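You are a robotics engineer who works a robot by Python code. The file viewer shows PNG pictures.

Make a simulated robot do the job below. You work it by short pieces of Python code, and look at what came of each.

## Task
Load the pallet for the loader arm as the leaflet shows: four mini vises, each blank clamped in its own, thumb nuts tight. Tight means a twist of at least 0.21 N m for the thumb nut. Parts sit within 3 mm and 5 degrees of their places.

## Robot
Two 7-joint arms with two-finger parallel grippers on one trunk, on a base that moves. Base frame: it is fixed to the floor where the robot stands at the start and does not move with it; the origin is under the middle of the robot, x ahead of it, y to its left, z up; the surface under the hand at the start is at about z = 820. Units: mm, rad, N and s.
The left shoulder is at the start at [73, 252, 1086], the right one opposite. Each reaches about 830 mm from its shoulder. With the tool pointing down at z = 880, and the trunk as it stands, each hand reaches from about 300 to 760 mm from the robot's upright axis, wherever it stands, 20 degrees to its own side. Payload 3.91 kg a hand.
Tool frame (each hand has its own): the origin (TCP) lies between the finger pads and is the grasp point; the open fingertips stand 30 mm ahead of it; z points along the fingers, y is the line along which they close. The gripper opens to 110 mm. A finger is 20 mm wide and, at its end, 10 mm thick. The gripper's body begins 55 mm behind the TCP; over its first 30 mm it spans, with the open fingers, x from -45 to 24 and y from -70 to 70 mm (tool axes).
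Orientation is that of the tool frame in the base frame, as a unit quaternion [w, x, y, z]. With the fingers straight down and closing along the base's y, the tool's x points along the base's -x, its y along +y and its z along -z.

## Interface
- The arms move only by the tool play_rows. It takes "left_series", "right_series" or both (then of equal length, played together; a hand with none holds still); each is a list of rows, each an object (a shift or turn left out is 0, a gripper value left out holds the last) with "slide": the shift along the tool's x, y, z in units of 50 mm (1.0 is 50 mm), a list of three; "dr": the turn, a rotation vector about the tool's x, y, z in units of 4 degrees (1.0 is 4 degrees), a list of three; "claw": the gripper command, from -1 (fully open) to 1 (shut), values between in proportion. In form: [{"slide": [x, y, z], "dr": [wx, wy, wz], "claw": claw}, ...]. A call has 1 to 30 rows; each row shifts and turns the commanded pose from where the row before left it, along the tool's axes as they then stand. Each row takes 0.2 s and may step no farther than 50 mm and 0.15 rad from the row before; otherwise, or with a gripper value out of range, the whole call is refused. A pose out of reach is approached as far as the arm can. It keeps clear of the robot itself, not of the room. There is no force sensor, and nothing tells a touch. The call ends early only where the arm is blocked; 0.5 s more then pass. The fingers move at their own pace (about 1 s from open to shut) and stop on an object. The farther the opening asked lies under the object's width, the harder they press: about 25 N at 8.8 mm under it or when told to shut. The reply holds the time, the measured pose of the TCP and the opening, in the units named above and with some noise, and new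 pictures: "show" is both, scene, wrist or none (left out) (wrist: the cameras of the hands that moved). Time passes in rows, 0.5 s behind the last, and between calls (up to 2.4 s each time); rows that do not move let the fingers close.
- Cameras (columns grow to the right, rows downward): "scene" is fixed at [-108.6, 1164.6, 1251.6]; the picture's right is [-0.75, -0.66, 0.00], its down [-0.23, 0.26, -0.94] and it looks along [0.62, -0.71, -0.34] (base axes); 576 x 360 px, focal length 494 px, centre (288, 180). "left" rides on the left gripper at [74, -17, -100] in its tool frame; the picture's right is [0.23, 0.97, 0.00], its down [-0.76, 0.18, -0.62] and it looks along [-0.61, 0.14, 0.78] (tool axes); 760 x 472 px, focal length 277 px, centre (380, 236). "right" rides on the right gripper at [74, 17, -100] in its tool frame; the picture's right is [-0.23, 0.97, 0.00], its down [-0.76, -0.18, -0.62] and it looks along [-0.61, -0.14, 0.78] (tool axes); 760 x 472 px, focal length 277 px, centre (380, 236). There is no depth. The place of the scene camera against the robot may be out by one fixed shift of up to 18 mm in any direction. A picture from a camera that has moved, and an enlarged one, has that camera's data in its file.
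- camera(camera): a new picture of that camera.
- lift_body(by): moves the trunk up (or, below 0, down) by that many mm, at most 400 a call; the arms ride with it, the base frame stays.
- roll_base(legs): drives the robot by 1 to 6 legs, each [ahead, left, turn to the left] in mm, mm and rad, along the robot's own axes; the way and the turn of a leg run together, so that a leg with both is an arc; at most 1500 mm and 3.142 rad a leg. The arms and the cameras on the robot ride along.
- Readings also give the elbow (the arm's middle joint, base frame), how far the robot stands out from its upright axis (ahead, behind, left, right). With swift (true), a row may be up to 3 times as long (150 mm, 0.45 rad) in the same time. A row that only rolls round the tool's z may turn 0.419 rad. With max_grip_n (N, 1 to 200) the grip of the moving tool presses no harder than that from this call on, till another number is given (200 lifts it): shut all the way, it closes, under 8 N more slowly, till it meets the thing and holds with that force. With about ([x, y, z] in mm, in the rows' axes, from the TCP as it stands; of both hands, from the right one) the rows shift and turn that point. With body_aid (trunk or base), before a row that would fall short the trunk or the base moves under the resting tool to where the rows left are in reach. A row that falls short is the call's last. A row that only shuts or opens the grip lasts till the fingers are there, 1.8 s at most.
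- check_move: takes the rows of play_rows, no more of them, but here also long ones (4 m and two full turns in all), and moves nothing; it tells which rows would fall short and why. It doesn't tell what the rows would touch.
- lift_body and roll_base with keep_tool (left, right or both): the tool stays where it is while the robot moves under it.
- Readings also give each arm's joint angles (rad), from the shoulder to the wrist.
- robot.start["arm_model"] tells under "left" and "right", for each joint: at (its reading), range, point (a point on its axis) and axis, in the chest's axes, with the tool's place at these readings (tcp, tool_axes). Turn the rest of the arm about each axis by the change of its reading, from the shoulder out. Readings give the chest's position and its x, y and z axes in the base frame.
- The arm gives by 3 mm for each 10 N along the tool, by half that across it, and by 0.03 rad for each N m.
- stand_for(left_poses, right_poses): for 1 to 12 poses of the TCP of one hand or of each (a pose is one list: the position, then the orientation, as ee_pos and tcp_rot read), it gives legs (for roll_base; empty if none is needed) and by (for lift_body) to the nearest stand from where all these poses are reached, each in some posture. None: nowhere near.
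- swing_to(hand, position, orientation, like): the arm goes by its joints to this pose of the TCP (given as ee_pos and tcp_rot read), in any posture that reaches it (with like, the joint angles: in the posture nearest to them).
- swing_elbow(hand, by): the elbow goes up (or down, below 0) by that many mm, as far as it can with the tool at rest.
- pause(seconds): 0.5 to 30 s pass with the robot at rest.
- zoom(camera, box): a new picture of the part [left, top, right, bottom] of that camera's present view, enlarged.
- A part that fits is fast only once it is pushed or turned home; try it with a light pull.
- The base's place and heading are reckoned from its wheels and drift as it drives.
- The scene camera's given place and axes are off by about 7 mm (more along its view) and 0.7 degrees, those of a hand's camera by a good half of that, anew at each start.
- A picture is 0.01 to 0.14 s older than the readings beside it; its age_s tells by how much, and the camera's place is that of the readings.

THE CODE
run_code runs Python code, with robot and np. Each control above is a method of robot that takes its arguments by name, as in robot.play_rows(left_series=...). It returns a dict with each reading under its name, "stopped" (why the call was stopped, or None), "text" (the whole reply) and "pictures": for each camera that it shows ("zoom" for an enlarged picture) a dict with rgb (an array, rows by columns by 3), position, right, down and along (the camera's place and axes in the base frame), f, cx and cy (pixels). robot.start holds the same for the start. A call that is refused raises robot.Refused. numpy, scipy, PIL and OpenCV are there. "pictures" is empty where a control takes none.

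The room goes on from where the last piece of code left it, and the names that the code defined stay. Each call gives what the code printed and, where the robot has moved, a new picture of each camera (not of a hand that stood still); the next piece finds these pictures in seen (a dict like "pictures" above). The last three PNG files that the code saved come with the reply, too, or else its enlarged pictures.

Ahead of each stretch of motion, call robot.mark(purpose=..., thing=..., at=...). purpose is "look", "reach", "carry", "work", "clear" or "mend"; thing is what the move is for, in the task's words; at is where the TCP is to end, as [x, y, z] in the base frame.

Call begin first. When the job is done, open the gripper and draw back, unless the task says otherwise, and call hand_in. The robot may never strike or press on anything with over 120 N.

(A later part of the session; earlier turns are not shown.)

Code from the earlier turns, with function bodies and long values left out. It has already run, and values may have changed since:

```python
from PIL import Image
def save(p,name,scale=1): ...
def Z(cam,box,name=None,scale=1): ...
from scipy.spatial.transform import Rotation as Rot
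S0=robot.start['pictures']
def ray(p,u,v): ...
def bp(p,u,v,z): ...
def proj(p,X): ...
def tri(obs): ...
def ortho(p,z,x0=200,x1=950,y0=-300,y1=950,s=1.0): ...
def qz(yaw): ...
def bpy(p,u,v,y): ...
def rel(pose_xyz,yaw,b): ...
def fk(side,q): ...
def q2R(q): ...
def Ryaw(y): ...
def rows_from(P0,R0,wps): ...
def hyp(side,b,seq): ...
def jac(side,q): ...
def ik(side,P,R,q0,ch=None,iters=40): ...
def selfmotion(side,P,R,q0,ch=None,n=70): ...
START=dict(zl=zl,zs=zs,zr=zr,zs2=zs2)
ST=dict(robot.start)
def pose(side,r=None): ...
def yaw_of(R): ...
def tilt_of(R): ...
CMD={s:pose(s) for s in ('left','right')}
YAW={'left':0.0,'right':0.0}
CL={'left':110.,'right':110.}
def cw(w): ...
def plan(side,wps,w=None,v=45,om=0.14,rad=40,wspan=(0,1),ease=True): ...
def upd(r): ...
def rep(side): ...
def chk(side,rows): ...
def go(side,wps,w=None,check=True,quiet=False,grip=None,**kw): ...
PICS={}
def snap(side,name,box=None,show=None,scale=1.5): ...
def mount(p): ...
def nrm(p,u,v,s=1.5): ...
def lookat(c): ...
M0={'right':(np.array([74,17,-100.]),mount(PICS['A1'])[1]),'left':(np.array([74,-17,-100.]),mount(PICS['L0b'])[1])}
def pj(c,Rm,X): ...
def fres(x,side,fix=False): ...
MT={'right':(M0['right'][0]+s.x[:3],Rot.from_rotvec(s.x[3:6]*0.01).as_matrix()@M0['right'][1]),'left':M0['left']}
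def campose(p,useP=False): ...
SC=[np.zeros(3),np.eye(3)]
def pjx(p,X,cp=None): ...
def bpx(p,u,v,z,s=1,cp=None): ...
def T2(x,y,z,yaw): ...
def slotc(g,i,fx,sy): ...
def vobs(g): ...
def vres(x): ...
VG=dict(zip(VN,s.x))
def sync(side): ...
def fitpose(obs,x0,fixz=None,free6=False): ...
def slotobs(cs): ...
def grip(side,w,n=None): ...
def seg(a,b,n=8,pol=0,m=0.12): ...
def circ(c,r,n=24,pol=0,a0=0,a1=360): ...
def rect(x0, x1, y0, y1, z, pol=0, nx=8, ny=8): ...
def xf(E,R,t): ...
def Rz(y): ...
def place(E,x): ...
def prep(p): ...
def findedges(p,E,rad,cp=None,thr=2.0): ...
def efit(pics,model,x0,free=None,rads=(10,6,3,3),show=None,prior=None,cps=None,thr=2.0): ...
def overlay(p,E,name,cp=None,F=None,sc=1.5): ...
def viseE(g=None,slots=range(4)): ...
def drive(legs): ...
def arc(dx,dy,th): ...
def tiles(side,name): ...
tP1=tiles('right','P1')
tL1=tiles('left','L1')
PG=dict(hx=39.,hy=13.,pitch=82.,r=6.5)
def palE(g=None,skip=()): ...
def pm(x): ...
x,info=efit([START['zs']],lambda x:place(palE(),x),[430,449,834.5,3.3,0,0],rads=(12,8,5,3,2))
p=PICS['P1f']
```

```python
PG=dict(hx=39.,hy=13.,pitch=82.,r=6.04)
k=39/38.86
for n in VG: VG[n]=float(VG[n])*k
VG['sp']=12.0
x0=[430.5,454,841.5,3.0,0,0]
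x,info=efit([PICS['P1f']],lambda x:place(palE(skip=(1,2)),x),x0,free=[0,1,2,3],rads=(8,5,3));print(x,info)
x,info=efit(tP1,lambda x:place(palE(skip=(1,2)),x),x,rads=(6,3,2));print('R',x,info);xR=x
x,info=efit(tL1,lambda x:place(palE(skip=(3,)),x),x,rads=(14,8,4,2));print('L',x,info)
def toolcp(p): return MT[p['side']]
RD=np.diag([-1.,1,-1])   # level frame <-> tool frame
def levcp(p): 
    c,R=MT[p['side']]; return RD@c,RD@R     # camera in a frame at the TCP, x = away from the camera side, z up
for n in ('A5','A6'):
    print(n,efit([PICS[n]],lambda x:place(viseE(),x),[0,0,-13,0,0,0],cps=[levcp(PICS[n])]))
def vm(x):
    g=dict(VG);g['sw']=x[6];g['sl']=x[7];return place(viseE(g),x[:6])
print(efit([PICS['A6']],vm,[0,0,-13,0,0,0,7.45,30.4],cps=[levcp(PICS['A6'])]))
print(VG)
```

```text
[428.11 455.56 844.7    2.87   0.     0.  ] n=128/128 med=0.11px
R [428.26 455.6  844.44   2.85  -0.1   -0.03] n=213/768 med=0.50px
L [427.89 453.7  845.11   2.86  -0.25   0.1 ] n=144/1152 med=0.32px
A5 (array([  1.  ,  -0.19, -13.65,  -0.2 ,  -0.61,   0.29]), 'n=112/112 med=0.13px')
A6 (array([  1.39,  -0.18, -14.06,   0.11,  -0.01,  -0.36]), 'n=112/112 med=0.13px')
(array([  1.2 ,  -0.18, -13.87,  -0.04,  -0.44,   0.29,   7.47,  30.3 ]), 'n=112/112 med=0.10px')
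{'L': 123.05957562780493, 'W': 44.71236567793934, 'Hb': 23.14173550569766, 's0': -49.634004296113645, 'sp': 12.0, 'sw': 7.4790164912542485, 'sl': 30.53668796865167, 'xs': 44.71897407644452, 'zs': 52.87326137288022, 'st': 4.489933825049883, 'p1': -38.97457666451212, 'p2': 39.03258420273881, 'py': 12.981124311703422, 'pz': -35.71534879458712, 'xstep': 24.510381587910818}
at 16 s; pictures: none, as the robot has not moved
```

```python
PAL=np.array([428.2,455.6,844.6,2.86])
def stn(k,x=0,y=0,z=0): return T2(*PAL)([x,(1.5-k)*82+y,z])[0]
def tcp_for(X,off,yaw): return np.array(X)-Rz(yaw)@np.array(off)
def toolpose(p):
    Rg=Rot.from_matrix(np.array([p['right'],p['down'],p['along']]).T).as_matrix();s=p['side'];Rt=Rg@M0[s][1].T
    return np.array(p['position'])-Rt@M0[s][0],Rt
offA=[1.3,-0.2,-14.0]
T=tcp_for(stn(1,z=40+7),offA,PAL[3]);print(T)
robot.mark(purpose='carry',thing='mini vise',at=[float(T[0]),float(T[1]),882])
go('right',[(T[0],T[1],T[2]+35,PAL[3]),(*T,PAL[3])],v=30,rad=20)
def vcheck(side,k,name,skip,flip=0,show=True):
    f=snap(side,name+'f');a=snap(side,name+'v',[240,40,520,224]);l=snap(side,name+'l',[0,0,380,300]);r=snap(side,name+'r',[380,0,760,300])
    xp,info=efit([f],lambda x:place(palE(skip=skip),x),PAL,rads=(8,5,3),show='z1.png' if show else None)
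    Pt,Rt=toolpose(f)
    xv,i2=efit([a],lambda x:place(viseE(),x),[*(Pt+Rt@RD@OFF[side][:3]),yaw_of(Rt)+flip,0,0],rads=(8,5,3,2))
    c=place(np.array([[0,0,-38,1,0,0,0.]]),xv)[0,:3];t=T2(*xp)([0,(1.5-k)*82,0])[0]
    print('pallet',xp,info,'vise',xv,i2,'\n shift needed',(t-c)[:2],'tip above',c[2]-2-t[2],'dyaw %.2f'%((xp[3]-xv[3]+180)%360-180),'TCPcam',Pt)
    return t-c,(xp[3]-xv[3]+180)%360-180,xp,xv
OFF={'right':np.array(offA)}
res=vcheck('right',1,'PA1',(1,))
snap('scene','PA1s',[270,170,390,270],'z2.png',2);
```

```text
[424.85 496.68 905.6 ]
right P [425.  494.  908.4] yaw 2.86 tilt [ 0.12 -0.11] err [ 0.15 -2.68  2.8 ] w 46.1 q [ 2.2   0.07 -1.64  1.59 -1.48  1.51 -1.28] t 17.6
pallet [428.34 454.57 844.27   2.88] n=176/192 med=0.23px vise [426.04 494.86 894.58   3.04   0.55  -0.65] n=112/112 med=0.14px 
 shift needed [-0.18  0.27] tip above 10.320521103097349 dyaw -0.16 TCPcam [424.55 494.92 908.7 ]
at 18 s; pictures: scene, right, z1.png, z2.png
```

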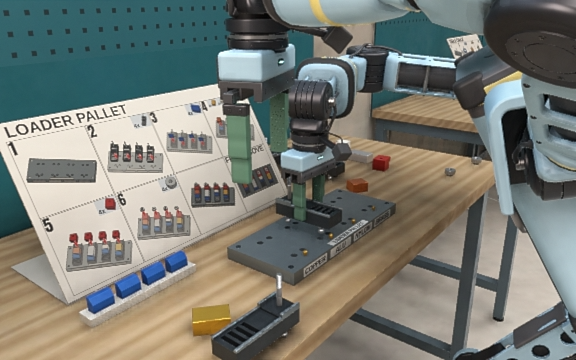

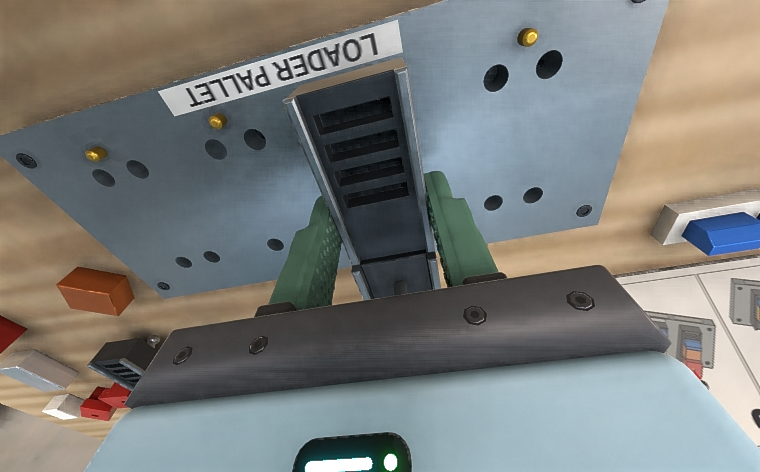

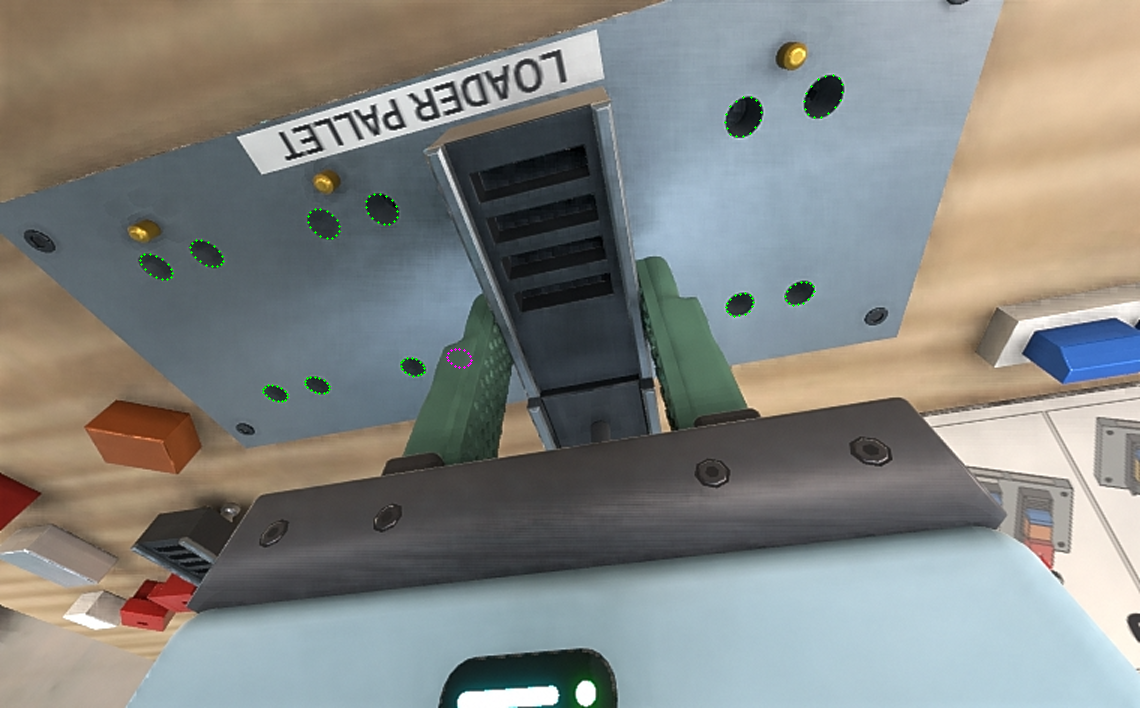

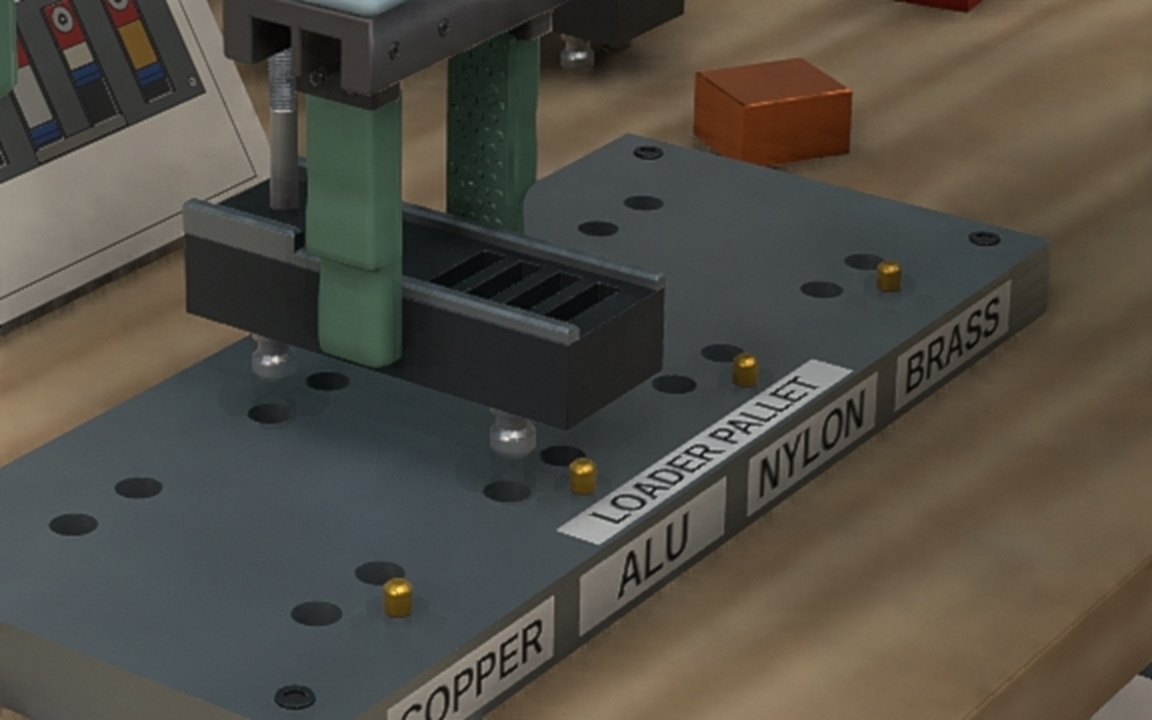

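```python
def nudge(side,d,dyaw=0,**kw):
    P=CMD[side][0]+np.array(d,float); return go(side,[(*P,YAW[side]+dyaw)],**kw)
robot.mark(purpose='work',thing='mini vise',at=[425,495.5,881.5])
nudge('right',[0.1,0.5,-30],-0.1,v=7)
res=vcheck('right',1,'PA2',(1,),show=False)
snap('scene','PA2s',[280,190,376,260],'z2.png',2);
```

```text
right P [424.2 495.5 880. ] yaw 2.86 tilt [0.34 0.24] err [-0.75 -1.68  4.4 ] w 46.1 q [ 2.16  0.06 -1.68  1.58 -1.52  1.47 -1.27] t 19.1
pallet [427.88 454.57 844.11   2.94] n=176/192 med=0.30px vise [425.85 495.36 867.05   3.08   0.67  -0.81] n=112/112 med=0.17px 
 shift needed [-0.59 -0.32] tip above -17.049550293648736 dyaw -0.15 TCPcam [424.3  495.41 881.13]
at 19 s; pictures: scene, right, z2.png
```

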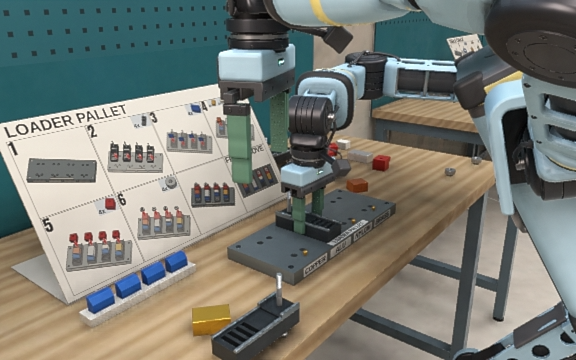

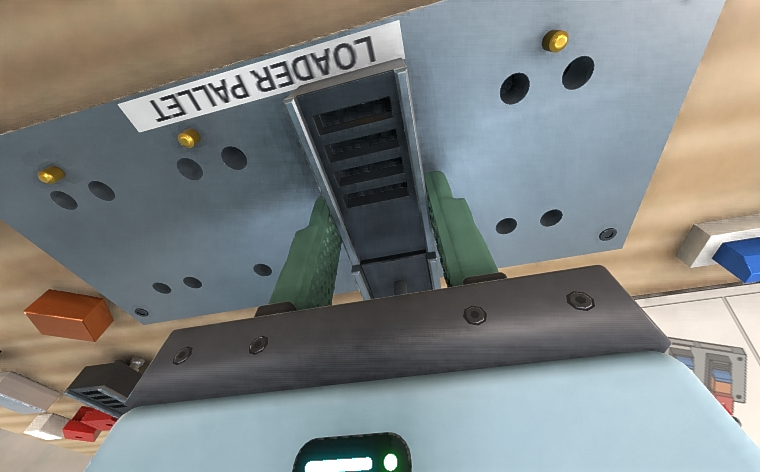

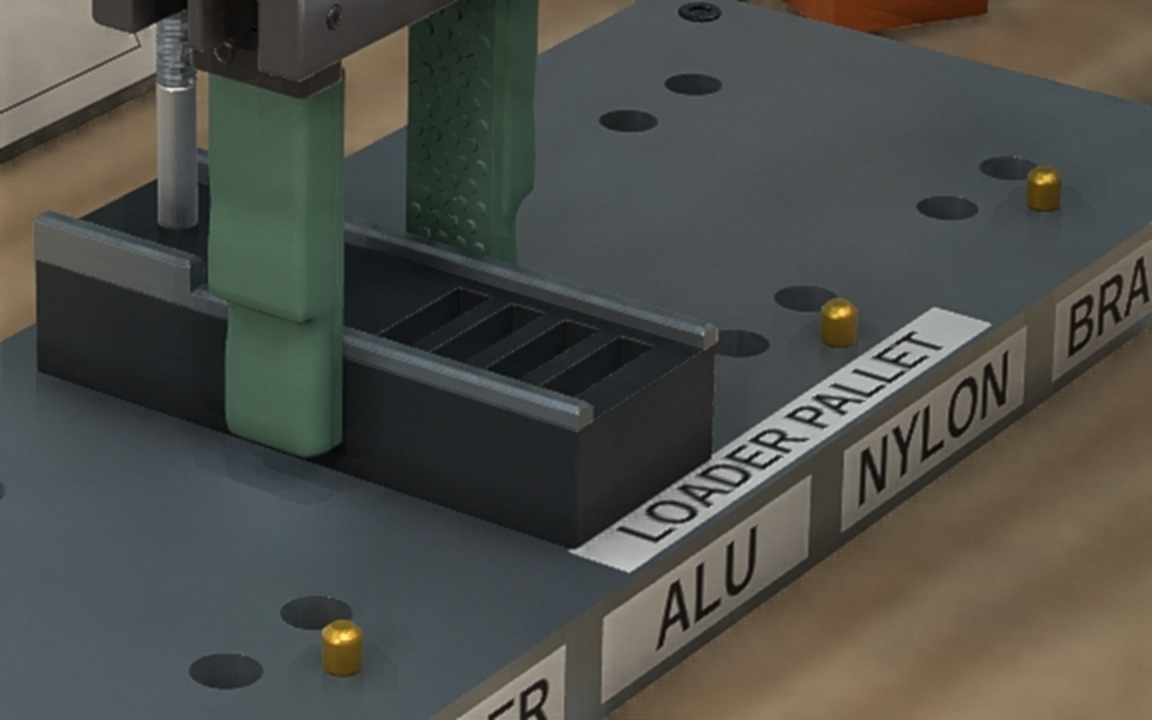

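```python
robot.mark(purpose='work',thing='mini vise',at=[425,495.5,881])
nudge('right',[0,0,-6.5],v=4)
res=vcheck('right',1,'PA3',(1,),show=False)
nudge('right',[0,0,12],v=5)
res=vcheck('right',1,'PA4',(1,),show=False)
snap('scene','PA4s',[280,190,376,260],'z2.png',2);
```

```text
right P [424.2 495.5 880. ] yaw 2.75 tilt [0.34 0.01] err [-0.75 -1.68 10.9 ] w 46.1 q [ 2.16  0.06 -1.68  1.58 -1.52  1.47 -1.28] t 19.8
pallet [427.83 454.44 844.22   2.96] n=176/192 med=0.32px vise [425.8  495.35 867.05   3.08   0.59  -0.8 ] n=112/112 med=0.15px 
 shift needed [-0.59 -0.39] tip above -17.16625229114527 dyaw -0.13 TCPcam [424.25 495.4  881.08]
right P [424.2 495.2 880. ] yaw 2.75 tilt [0.34 0.01] err [-0.75 -1.98 -1.1 ] w 45.8 q [ 2.16  0.06 -1.67  1.59 -1.52  1.47 -1.27] t 20.8
pallet [427.84 454.56 844.18   2.95] n=176/192 med=0.31px vise [425.8  495.16 867.09   3.13   0.62  -0.75] n=112/112 med=0.13px 
 shift needed [-0.55 -0.09] tip above -17.08909809281556 dyaw -0.18 TCPcam [424.25 495.22 881.08]
at 21 s; pictures: scene, z2.png
```

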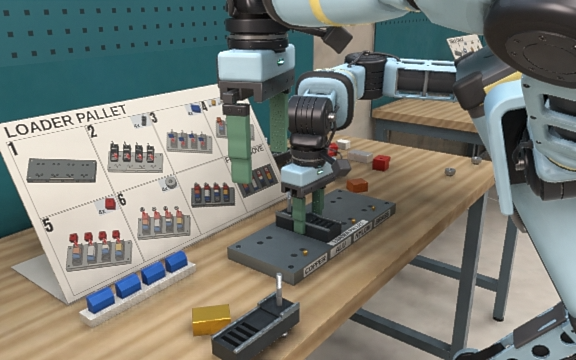

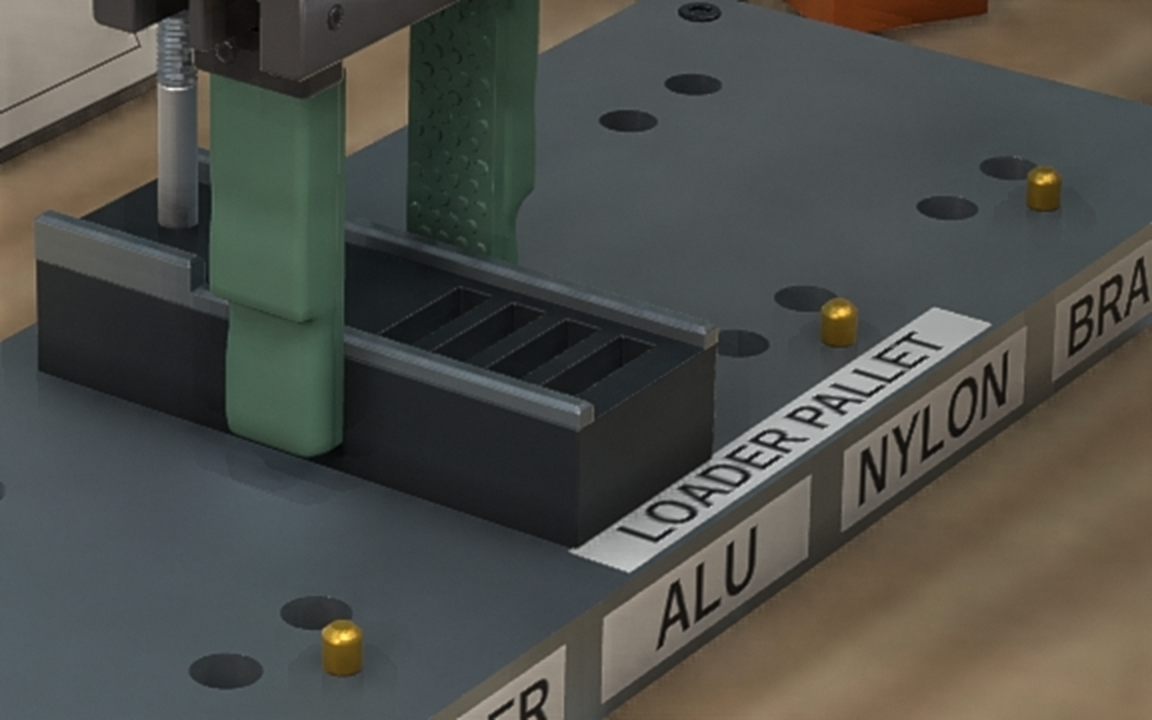

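```python
PAL=np.array([428.1,454.7,844.3,2.9])
xs,info=efit([START['zs']],lambda x:place(palE(),x),[435.1,446.27,831.6,3.3,-0.25,0.4],rads=(3,2),cps=[(np.array(START['zs']['position']),Rot.from_matrix(np.array([START['zs']['right'],START['zs']['down'],START['zs']['along']]).T).as_matrix())])
def set_scene():
    Rs=Rz(xs[3])@Rot.from_rotvec(np.radians([xs[4],xs[5],0])).as_matrix();Rc=Rz(PAL[3])@Rs.T
    c0=np.array(S0['scene']['position']);SC[0]=PAL[:3]+Rc@(c0-xs[:3])-c0;SC[1]=Rc
set_scene();print(SC[0])
ob=vobs(VG)
xC=fitpose([(PICS['sC'],2,ob[2][2])],[646,170,860,3],fixz=860.5);print('C',xC)
xD=fitpose([(PICS['sD1'],2,ob[1][2])],[285,780,860,-88],fixz=860.5);print('D',xD)
robot.mark(purpose='clear',thing='mini vise',at=[425,495,960])
nudge('right',[0,0,-3],w=60,v=3,quiet=True) if False else None
def release(side,w,dz=0):
    rows=rows_from(*CMD[side],[(CMD[side][0]+[0,0,dz],CMD[side][1])]);rows[0]['claw']=cw(w)
    rows+= [{'claw':cw(w)}]
    r=robot.play_rows(**{side+'_series':rows});upd(r);CL[side]=w;CMD[side]=(CMD[side][0]+[0,0,dz],CMD[side][1]);rep(side)
release('right',62,-3)
robot.mark(purpose='reach',thing='mini vise',at=[float(xC[0][0]),float(xC[0][1]),955])
c=xC[0]
go('right',[(425,497,975,2.8),(c[0]-60,c[1]+40,975,2.8),(c[0],c[1]+1.5,952,c[3])],w=62,rad=[30,40])
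snap('right','C1',[220,0,540,240],'z1.png');snap('right','C1f');
```

```text
[-4.71 10.63 12.4 ]
C (array([639.73, 170.62, 860.  ,   2.42]), np.float64(1.9868623585718737))
D (array([281.42, 783.99, 860.  , -89.32]), np.float64(2.128322135117785))
right P [425.1 495.7 879.2] yaw 2.75 tilt [0.23 0.12] err [ 0.15 -1.48  1.1 ] w 61.7 q [ 2.16  0.06 -1.68  1.58 -1.53  1.47 -1.28] t 21.9
right P [639.4 170.3 954.2] yaw 2.41 tilt [-0.12  0.11] err [-0.33 -1.82  2.2 ] w 61.7 q [ 2.22  0.97 -1.56  1.73 -1.49  1.66 -2.03] t 25.0
at 25 s; pictures: scene, right, z1.png
```

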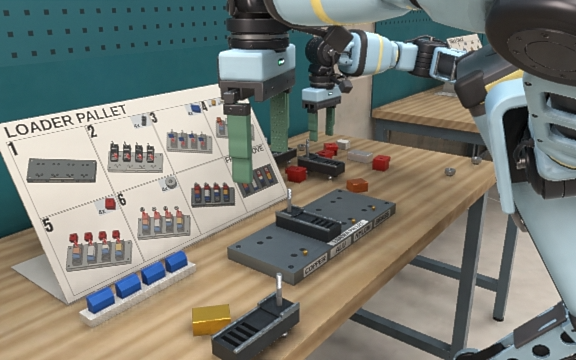

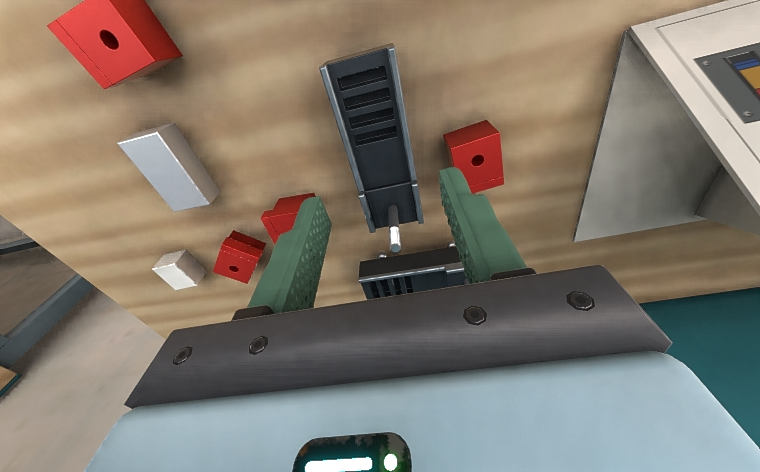

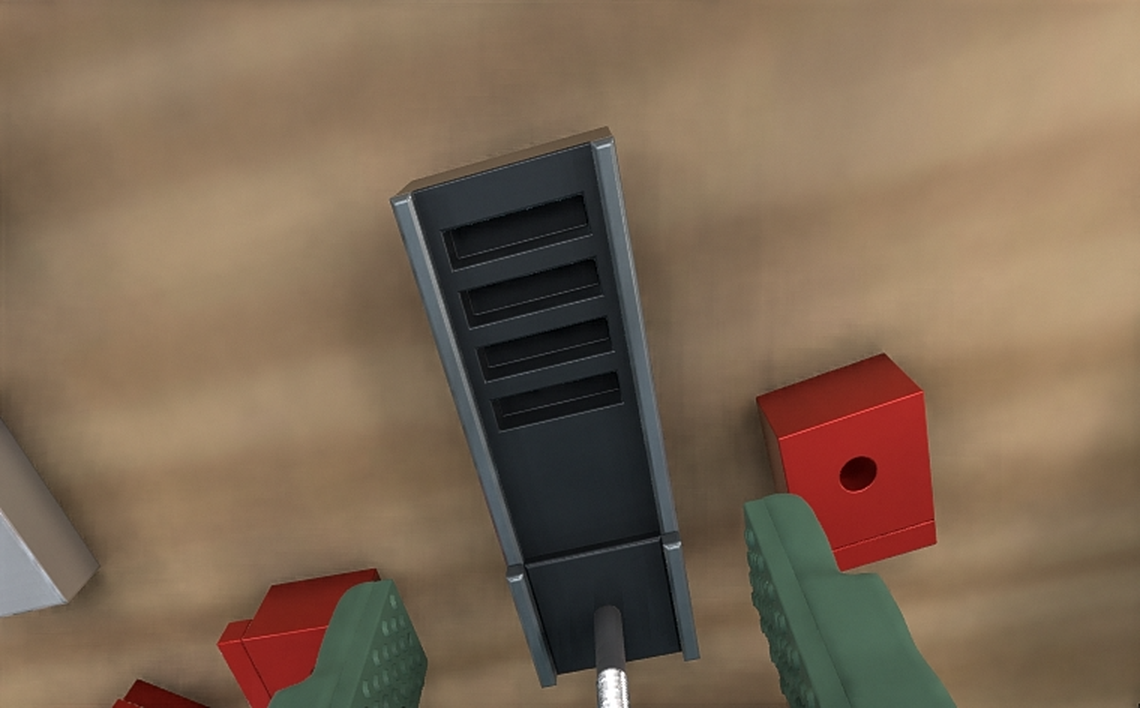

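```python
def camTCP(side): 
    p=dict(robot.camera(camera=side)['pictures'][side]);p['side']=side;return toolpose(p)
def aim(side,wps,**kw):
    """wps in camera-measured world coordinates (x,y,z,yaw)"""
    Pt,Rt=camTCP(side);d=CMD[side][0]-Pt;dy=(YAW[side]-yaw_of(Rt)+180)%360-180
    dy=float(np.clip(dy,-0.6,0.6))*0.5
    return go(side,[(*(np.array(w_[:3],float)+d),w_[3]+dy) for w_ in wps],**kw)
p=PICS['C1']
x0,e=fitpose([(p,1.5,slotobs([[(442,231),(585,193),(453,271),(592,233)],None,None,[(492,399),(618,371),(500,432),(623,403)]]))],[640,170,860,2]);print(x0,e)
xc,info=efit([p],lambda x:place(viseE(),x),x0,rads=(4,3,2));print(xc,info)
print('red4',[bpx(p,u,v,851,1.5) for u,v in [(779,438),(923,391),(936,545),(841,571),(858,474)]],bpx(p,756,398,820.5,1.5),bpx(p,885,353,820.5,1.5))
print(camTCP('right')[0])
tC1=tiles('right','C1t')
```

```text
[639.57 170.1  858.73   2.01] 0.7326905618498136
[639.73 169.95 857.66   2.04] n=112/112 med=0.16px
red4 [array([648.02, 221.97, 851.  ]), array([642.88, 256.73, 851.  ]), array([686.55, 263.23, 851.  ]), array([689.89, 237.71, 851.  ]), array([661.54, 241.73, 851.  ])] [648.06 221.56 820.5 ] [642.51 256.64 820.5 ]
[639.02 171.13 953.52]
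at 25 s; pictures: 263_zoom.png, 264_zoom.png, 265_zoom.png
```

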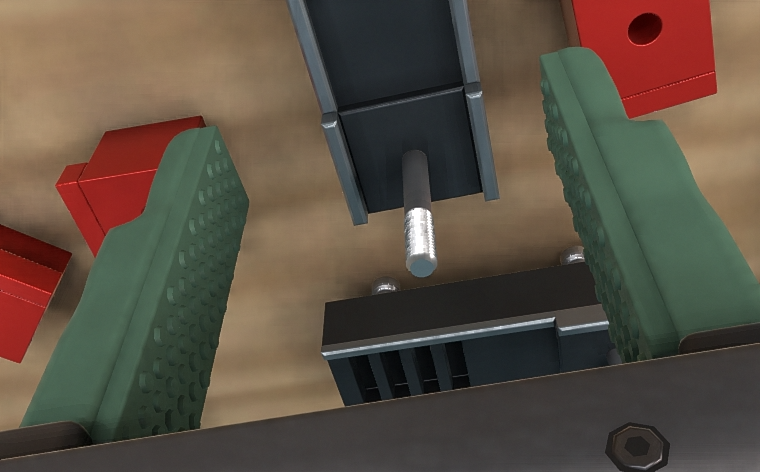

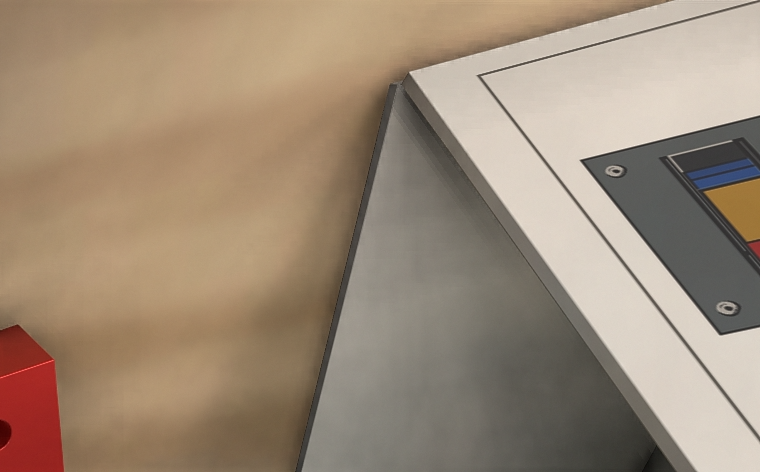

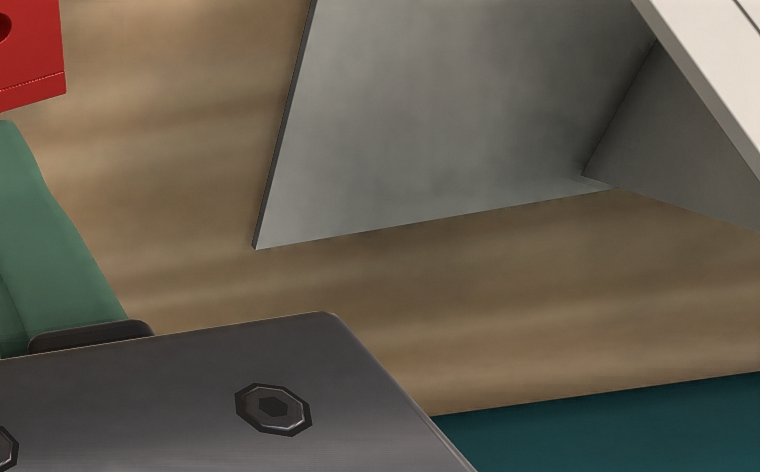

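```python
def blank_png(): Image.new('RGB',(8,8)).save('z1.png')
def inhand_vise(side,name,flip=0,show=None):
    a=snap(side,name,[240,40,520,224] if not flip else [240,40,520,300])
    x,info=efit([a],lambda x:place(viseE(),x),[0,0,-13.5,flip],cps=[levcp(a)],rads=(14,8,4,2),show=show);print('in hand',x,info);return x
robot.mark(purpose='reach',thing='mini vise',at=[639.7,170,872])
aim('right',[(639.7,170,872,2.0)],v=25)
x=inhand_vise('right','C2',show='z1.png')
if abs(x[1])<4 and abs(x[0])<4:
    grip('right',0)
    offC=inhand_vise('right','C3')
    T=tcp_for(stn(2,z=48),offC[:3],PAL[3]);yw=PAL[3]-offC[3]
    robot.mark(purpose='carry',thing='mini vise',at=[float(T[0]),float(T[1]),882])
    aim('right',[(639.7,170,965,2.0),(T[0],T[1],965,yw),(*T,yw)],rad=[45,30])
    OFF['right']=offC
def vcheck(side,k,name,skip,flip=0,show=True):
    f=snap(side,name+'f');a=snap(side,name+'v',[240,40,520,224] if not flip else [240,40,520,300])
    xp,info=efit([f],lambda x:place(palE(skip=skip),x),PAL,rads=(8,5,3),show='z1.png' if show else None)
    Pt,Rt=toolpose(f)
    xv,i2=efit([a],lambda x:place(viseE(),x),[*(Pt+Rt@RD@OFF[side][:3]),yaw_of(Rt)+flip],rads=(8,5,3,2))
    c=xv[:3]+Rt[:,2]*38;t=T2(*xp)([0,(1.5-k)*82,0])[0]
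    print('pallet',xp,info,'vise',xv,i2,'\n shift needed',(t-c)[:2],'tip above %.2f'%(c[2]-2-t[2]),'dyaw %.2f'%((xp[3]-xv[3]+180)%360-180),'TCPcam',Pt)
    return np.r_[(t-c)[:2],c[2]-2-t[2],(xp[3]-xv[3]+180)%360-180]
res=vcheck('right',2,'PC1',(1,2))
snap('scene','PC1s',[300,180,396,250],'z2.png',2);
```

```text
right P [641.6 168.6 871.2] yaw 2.06 tilt [-0.11 -0.  ] err [ 1.19 -2.4   0.72] w 61.7 q [ 2.1   0.98 -1.64  1.73 -1.58  1.5  -2.02] t 26.5
in hand [ -0.85  -0.03 -12.74   0.33] n=112/112 med=0.11px
right P [641.5 168.5 871. ] yaw 2.06 tilt [-0.11 -0.  ] err [ 1.09 -2.5   0.52] w 45.9 q [ 2.1   0.98 -1.64  1.73 -1.58  1.5  -2.02] t 27.4
in hand [ -0.74   0.06 -12.6    0.31] n=112/112 med=0.10px
right P [428.5 414.  904.7] yaw 2.75 tilt [0. 0.] err [-0.46 -1.03 -0.59] w 45.9 q [ 2.19  0.3  -1.64  1.89 -1.51  1.51 -1.21] t 30.9
pallet [428.04 455.12 843.24   2.92] n=108/128 med=0.31px vise [427.48 414.58 893.92   2.99] n=112/112 med=0.17px 
 shift needed [ 2.64 -0.36] tip above 10.68 dyaw -0.07 TCPcam [428.15 414.62 906.63]
at 31 s; pictures: scene, right, z1.png, z2.png
```

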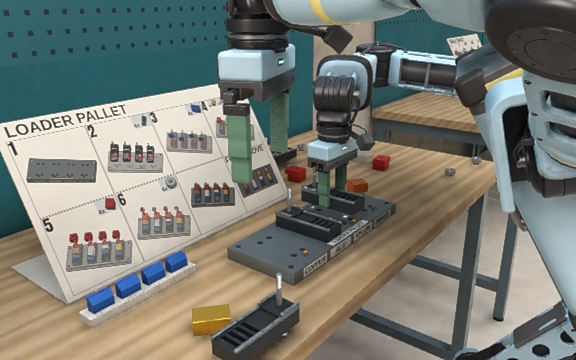

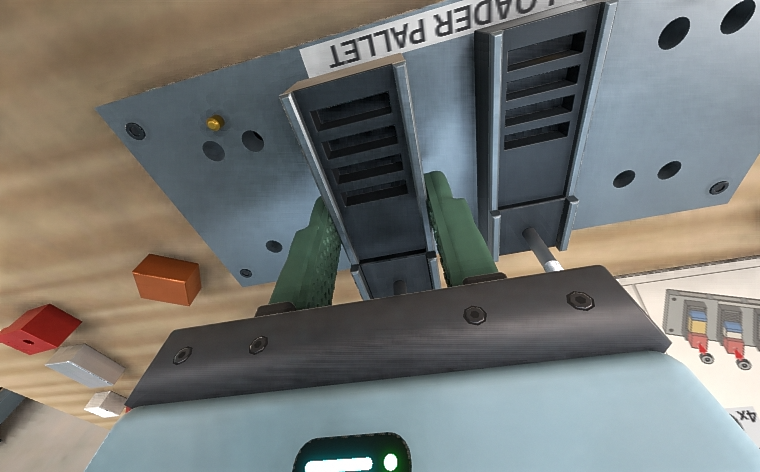

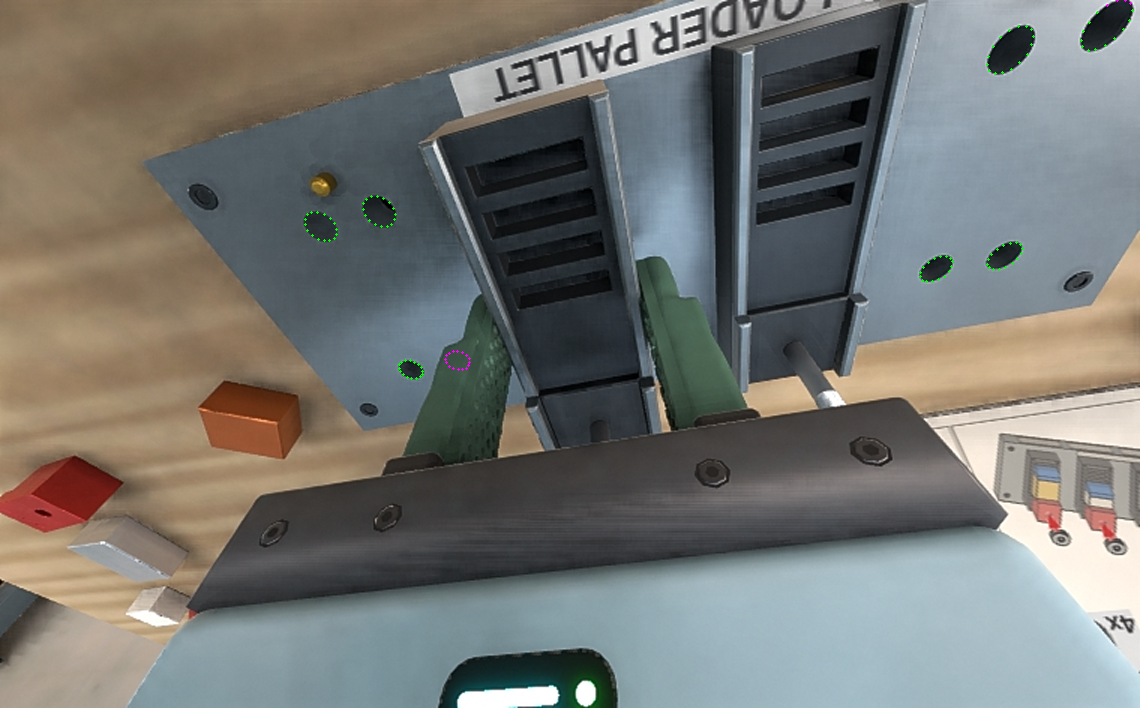

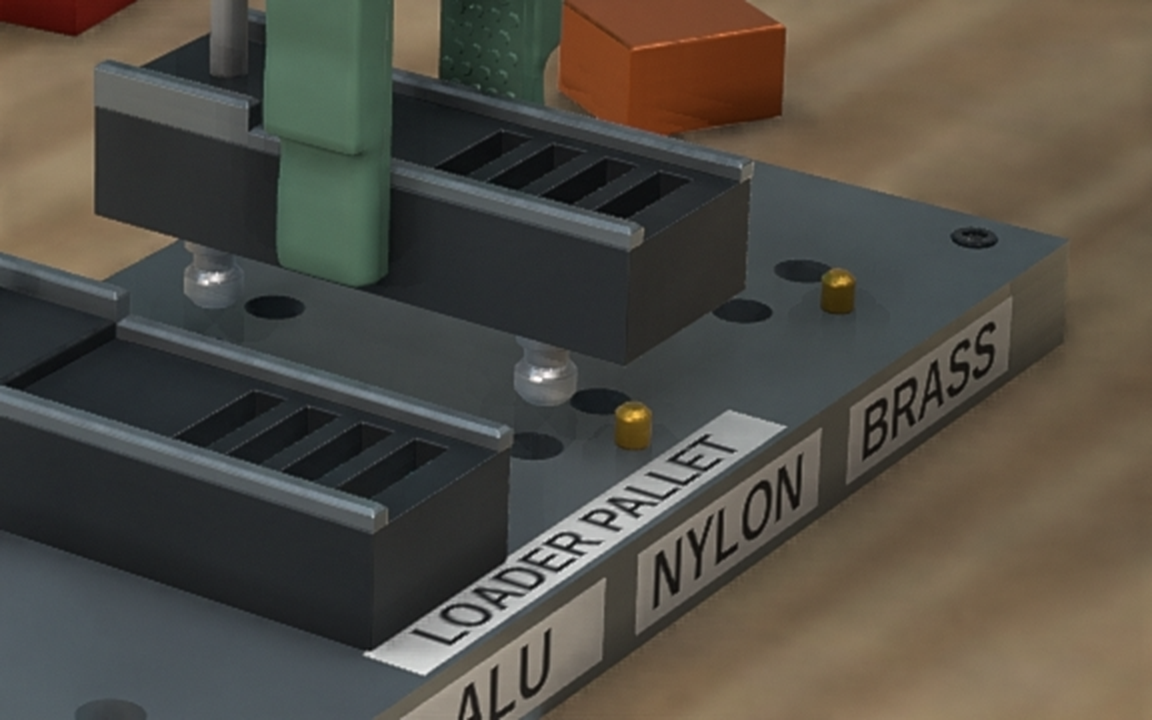

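```python
def seat_vise(side,k,res,skip,name,flip=0):
    P=CMD[side][0]+[res[0],res[1],0];y=YAW[side]+res[3]
    c=stn(k,z=37);robot.mark(purpose='work',thing='mini vise',at=[float(v) for v in c])
    ok=go(side,[(P[0],P[1],P[2]-max(1,res[2]-5),y),(P[0],P[1],P[2]-res[2]-17-3,y)],v=6,rad=2)
    r=vcheck(side,k,name+'2',skip,flip,show=False)
    if not ok or r[2]>-16: print('not seated');return
    nudge(side,[0,0,-6],v=4);nudge(side,[0,0,12],v=5)
    r=vcheck(side,k,name+'4',skip,flip,show=False)
seat_vise('right',2,res,(1,2),'PC')
snap('scene','PC4s',[300,180,396,250],'z2.png',2);
```

```text
right P [431.  414.1 879.6] yaw 2.75 tilt [0.11 0.  ] err [-0.59 -0.56  4.99] w 45.9 q [ 2.14  0.3  -1.67  1.88 -1.57  1.48 -1.22] t 32.6
pallet [427.47 455.24 843.19   2.91] n=96/128 med=0.30px vise [429.98 414.46 866.64   2.87] n=112/112 med=0.19px 
 shift needed [-0.45 -0.16] tip above -16.55 dyaw 0.04 TCPcam [430.57 414.56 879.35]
right P [431.  414.1 879.6] yaw 2.75 tilt [0.23 0.12] err [-0.59 -0.56 10.99] w 45.8 q [ 2.14  0.3  -1.67  1.88 -1.57  1.48 -1.22] t 33.3
right P [430.8 414.8 880.2] yaw 2.86 tilt [-0.    0.11] err [-0.79  0.14 -0.41] w 45.7 q [ 2.14  0.3  -1.67  1.89 -1.56  1.48 -1.22] t 34.4
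pallet [428.37 455.11 843.81   2.88] n=96/128 med=0.29px vise [430.37 414.01 869.19   2.82] n=112/112 med=0.22px 
 shift needed [0.1  0.04] tip above -14.62 dyaw 0.06 TCPcam [430.9  414.14 881.88]
at 34 s; pictures: scene, right, z2.png
```

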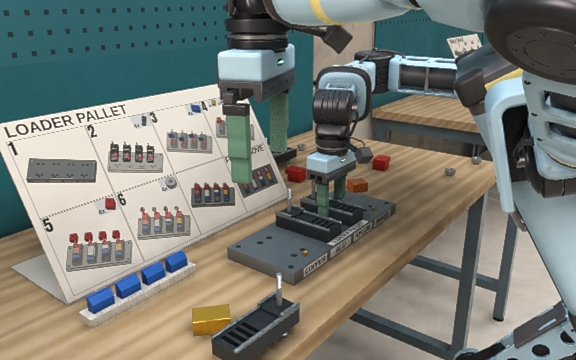

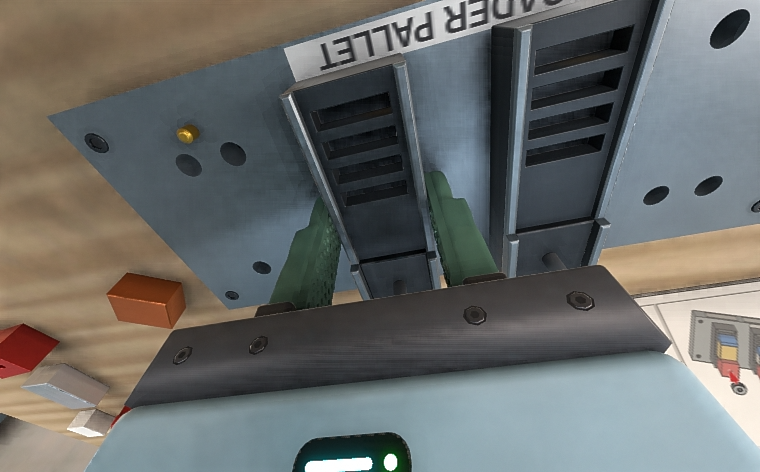

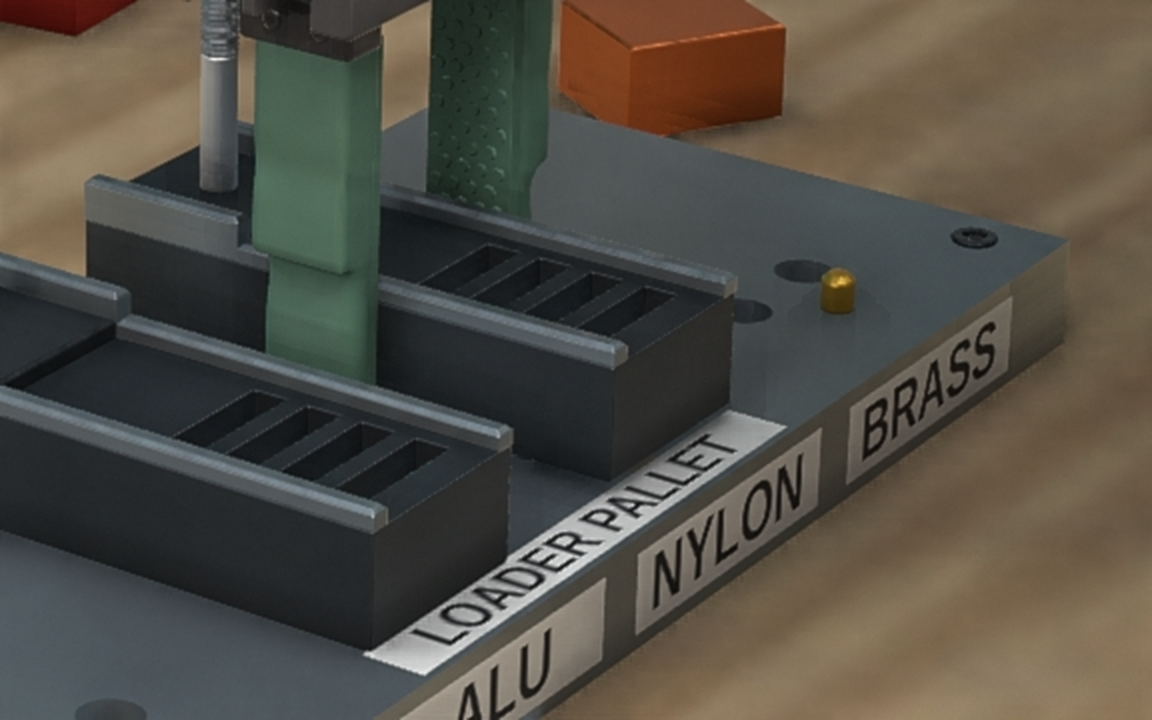

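```python
robot.mark(purpose='work',thing='mini vise',at=[430.5,414,880])
nudge('right',[0,0,21],v=12)
res=vcheck('right',2,'PC5',(1,2),show=False)
side='right'
P=CMD[side][0]+[res[0],res[1],0];y=YAW[side]+res[3]
go(side,[(P[0],P[1],P[2]-max(1,res[2]-4),y),(P[0],P[1],P[2]-res[2]-17-3,y),(P[0],P[1],P[2]-res[2]-17-11,y)],v=6,rad=2)
r=vcheck('right',2,'PC6',(1,2),show=False)
snap('scene','PC6s',[300,180,396,250],'z2.png',2);
```

```text
right P [431.3 413.5 902.8] yaw 2.75 tilt [ 0.12 -0.11] err [-0.29 -1.16  1.19] w 45.7 q [ 2.17  0.31 -1.63  1.88 -1.52  1.51 -1.22] t 35.4
pallet [427.76 454.9  842.67   2.91] n=103/128 med=0.30px vise [429.94 413.05 890.08   2.87] n=112/112 med=0.30px 
 shift needed [-0.07  0.98] tip above 7.41 dyaw 0.04 TCPcam [430.47 413.31 902.89]
right P [431.3 414.  879.7] yaw 2.75 tilt [0.11 0.  ] err [-0.22 -1.64 13.5 ] w 46.1 q [ 2.15  0.3  -1.67  1.87 -1.56  1.48 -1.22] t 37.1
pallet [428.34 454.65 842.74   2.9 ] n=96/128 med=0.30px vise [430.11 414.35 866.13   2.87] n=112/112 med=0.18px 
 shift needed [ 0.31 -0.65] tip above -16.60 dyaw 0.04 TCPcam [430.72 414.44 878.79]
at 37 s; pictures: scene, z2.png
```

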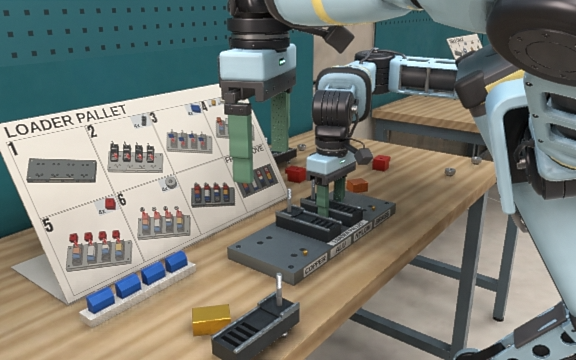

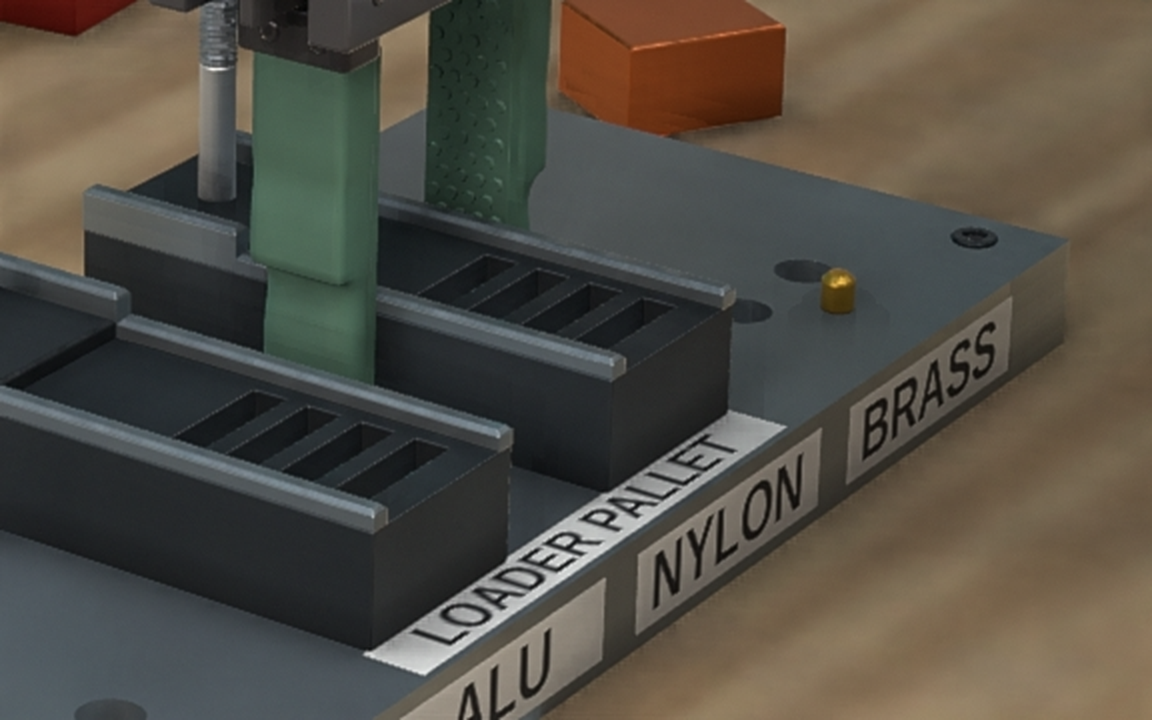

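```python
nudge('right',[0,0,15],v=5)
r=vcheck('right',2,'PC7',(1,2),show=False)
snap('scene','PC7s',[300,180,396,250],'z2.png',2);
```

```text
right P [430.  414.7 882.3] yaw 2.75 tilt [0.11 0.  ] err [-1.52 -0.94  1.1 ] w 46.0 q [ 2.15  0.3  -1.67  1.88 -1.55  1.48 -1.22] t 38.3
pallet [428.85 454.05 843.47   2.84] n=96/128 med=0.25px vise [430.79 413.53 870.02   2.76] n=112/112 med=0.23px 
 shift needed [ 0.11 -0.42] tip above -13.45 dyaw 0.08 TCPcam [431.36 413.7  882.77]
at 38 s; pictures: scene, right, z2.png
```

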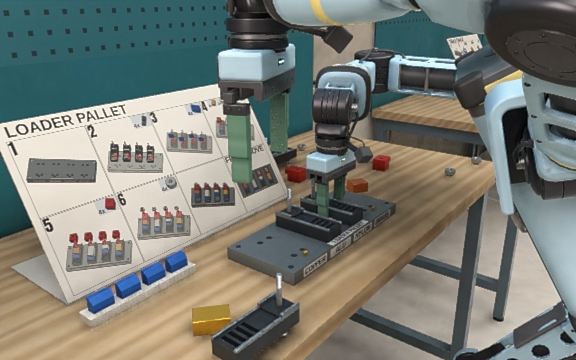

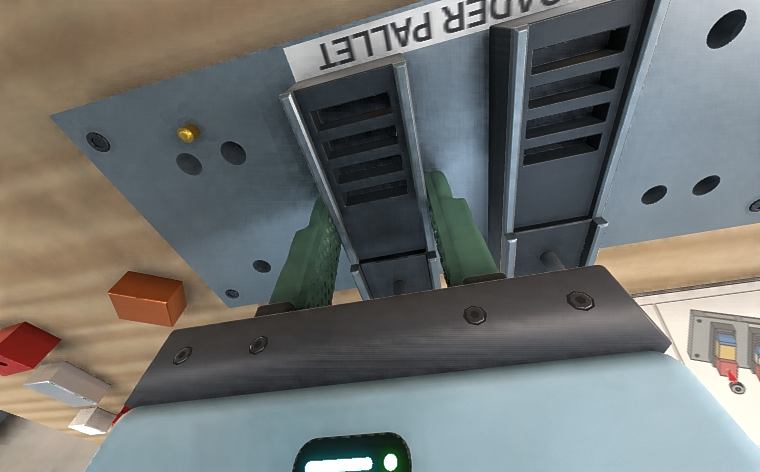

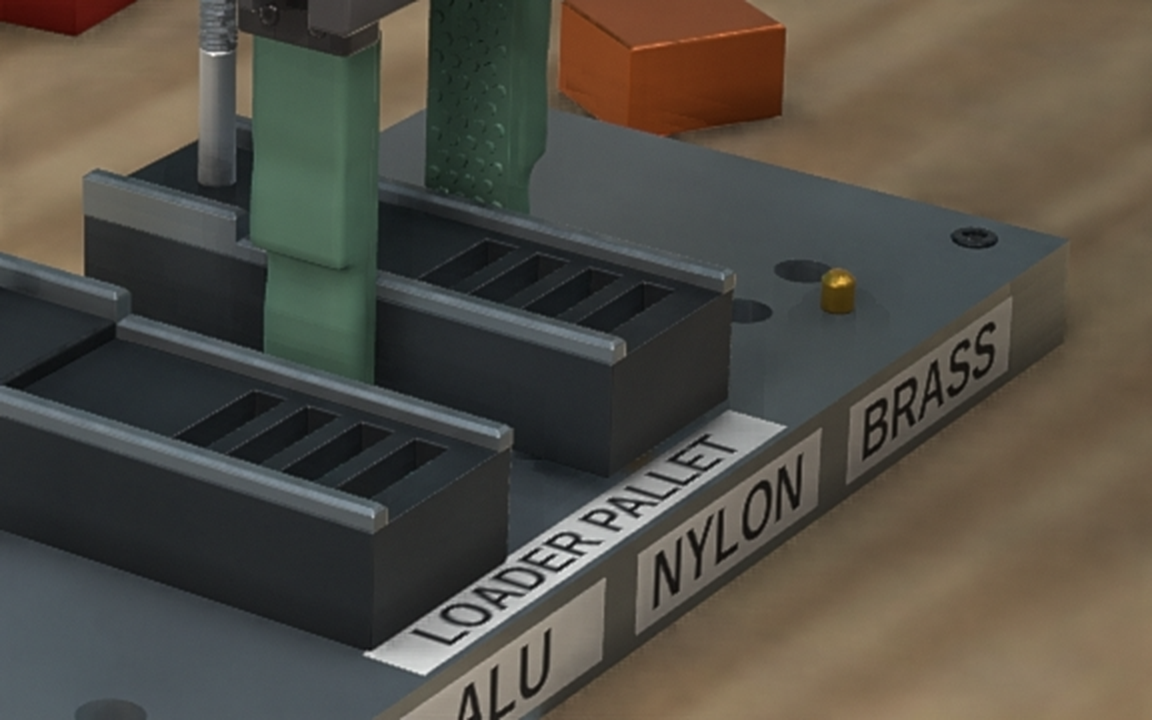

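```python
def vise_outer():
    L,W,H=VG['L']/2,VG['W']/2,VG['Hb']
    return np.vstack([seg([-L,W,-H],[-L,-W,-H],10),seg([-L,W,0],[-L+50,W,0],10)])
for nm in ('PC2f','PC6f','PC7f'):
    f=PICS[nm]
    xp,_=efit([f],lambda x:place(palE(skip=(1,2)),x),[*PAL,0,0],rads=(5,3,2))
    Rp=Rz(xp[3])@Rot.from_rotvec(np.radians([xp[4],xp[5],0])).as_matrix()
    for k in (1,2):
        xv,info=efit([f],lambda x:xf(place(viseE(),x),Rp,xp[:3]),[0,(1.5-k)*82,23.3 if nm!='PC7f' or k==1 else 26,0],rads=(3,2,2));print(nm,k,xv,info)
    print(xp)
for nm,dz in (('PC6s',0),('PC7s',3)):
    f=PICS[nm]
    for k in (1,2):
        xv,info=efit([f],lambda x:place(place(np.vstack([viseE()[viseE()[:,1]<8],vise_outer()]),x),PAL),[0,(1.5-k)*82,23.3+dz*(k==2),0],free=[0,2],rads=(5,3,2),show='z%d.png'%k if nm=='PC6s' else None);print(nm,k,xv,info)
```

```text
PC2f 1 [-0.7  40.66 23.43 -0.21] n=112/112 med=0.19px
PC2f 2 [  0.27 -41.46  22.9   -0.04] n=111/112 med=0.17px
[427.48 455.77 843.36   2.78  -0.24   0.31]
PC6f 1 [-0.72 40.72 23.39 -0.16] n=112/112 med=0.17px
PC6f 2 [ -0.46 -40.82  22.88  -0.04] n=111/112 med=0.16px
[428.34 455.07 842.9    2.8   -0.19   0.33]
PC7f 1 [-0.73 40.65 23.44 -0.15] n=112/112 med=0.19px
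PC7f 2 [ -0.3  -40.94  26.1   -0.02] n=112/112 med=0.17px
[428.85 454.46 843.62   2.74  -0.19   0.35]
PC6s 1 [-0.6  41.   23.51  0.  ] n=100/100 med=0.39px
PC6s 2 [ -0.1  -41.    23.13   0.  ] n=100/100 med=0.36px
PC7s 1 [-0.6  41.   23.51  0.  ] n=100/100 med=0.37px
PC7s 2 [ -0.1  -41.    26.48   0.  ] n=100/100 med=0.36px
at 38 s; pictures: z1.png, z2.png
```

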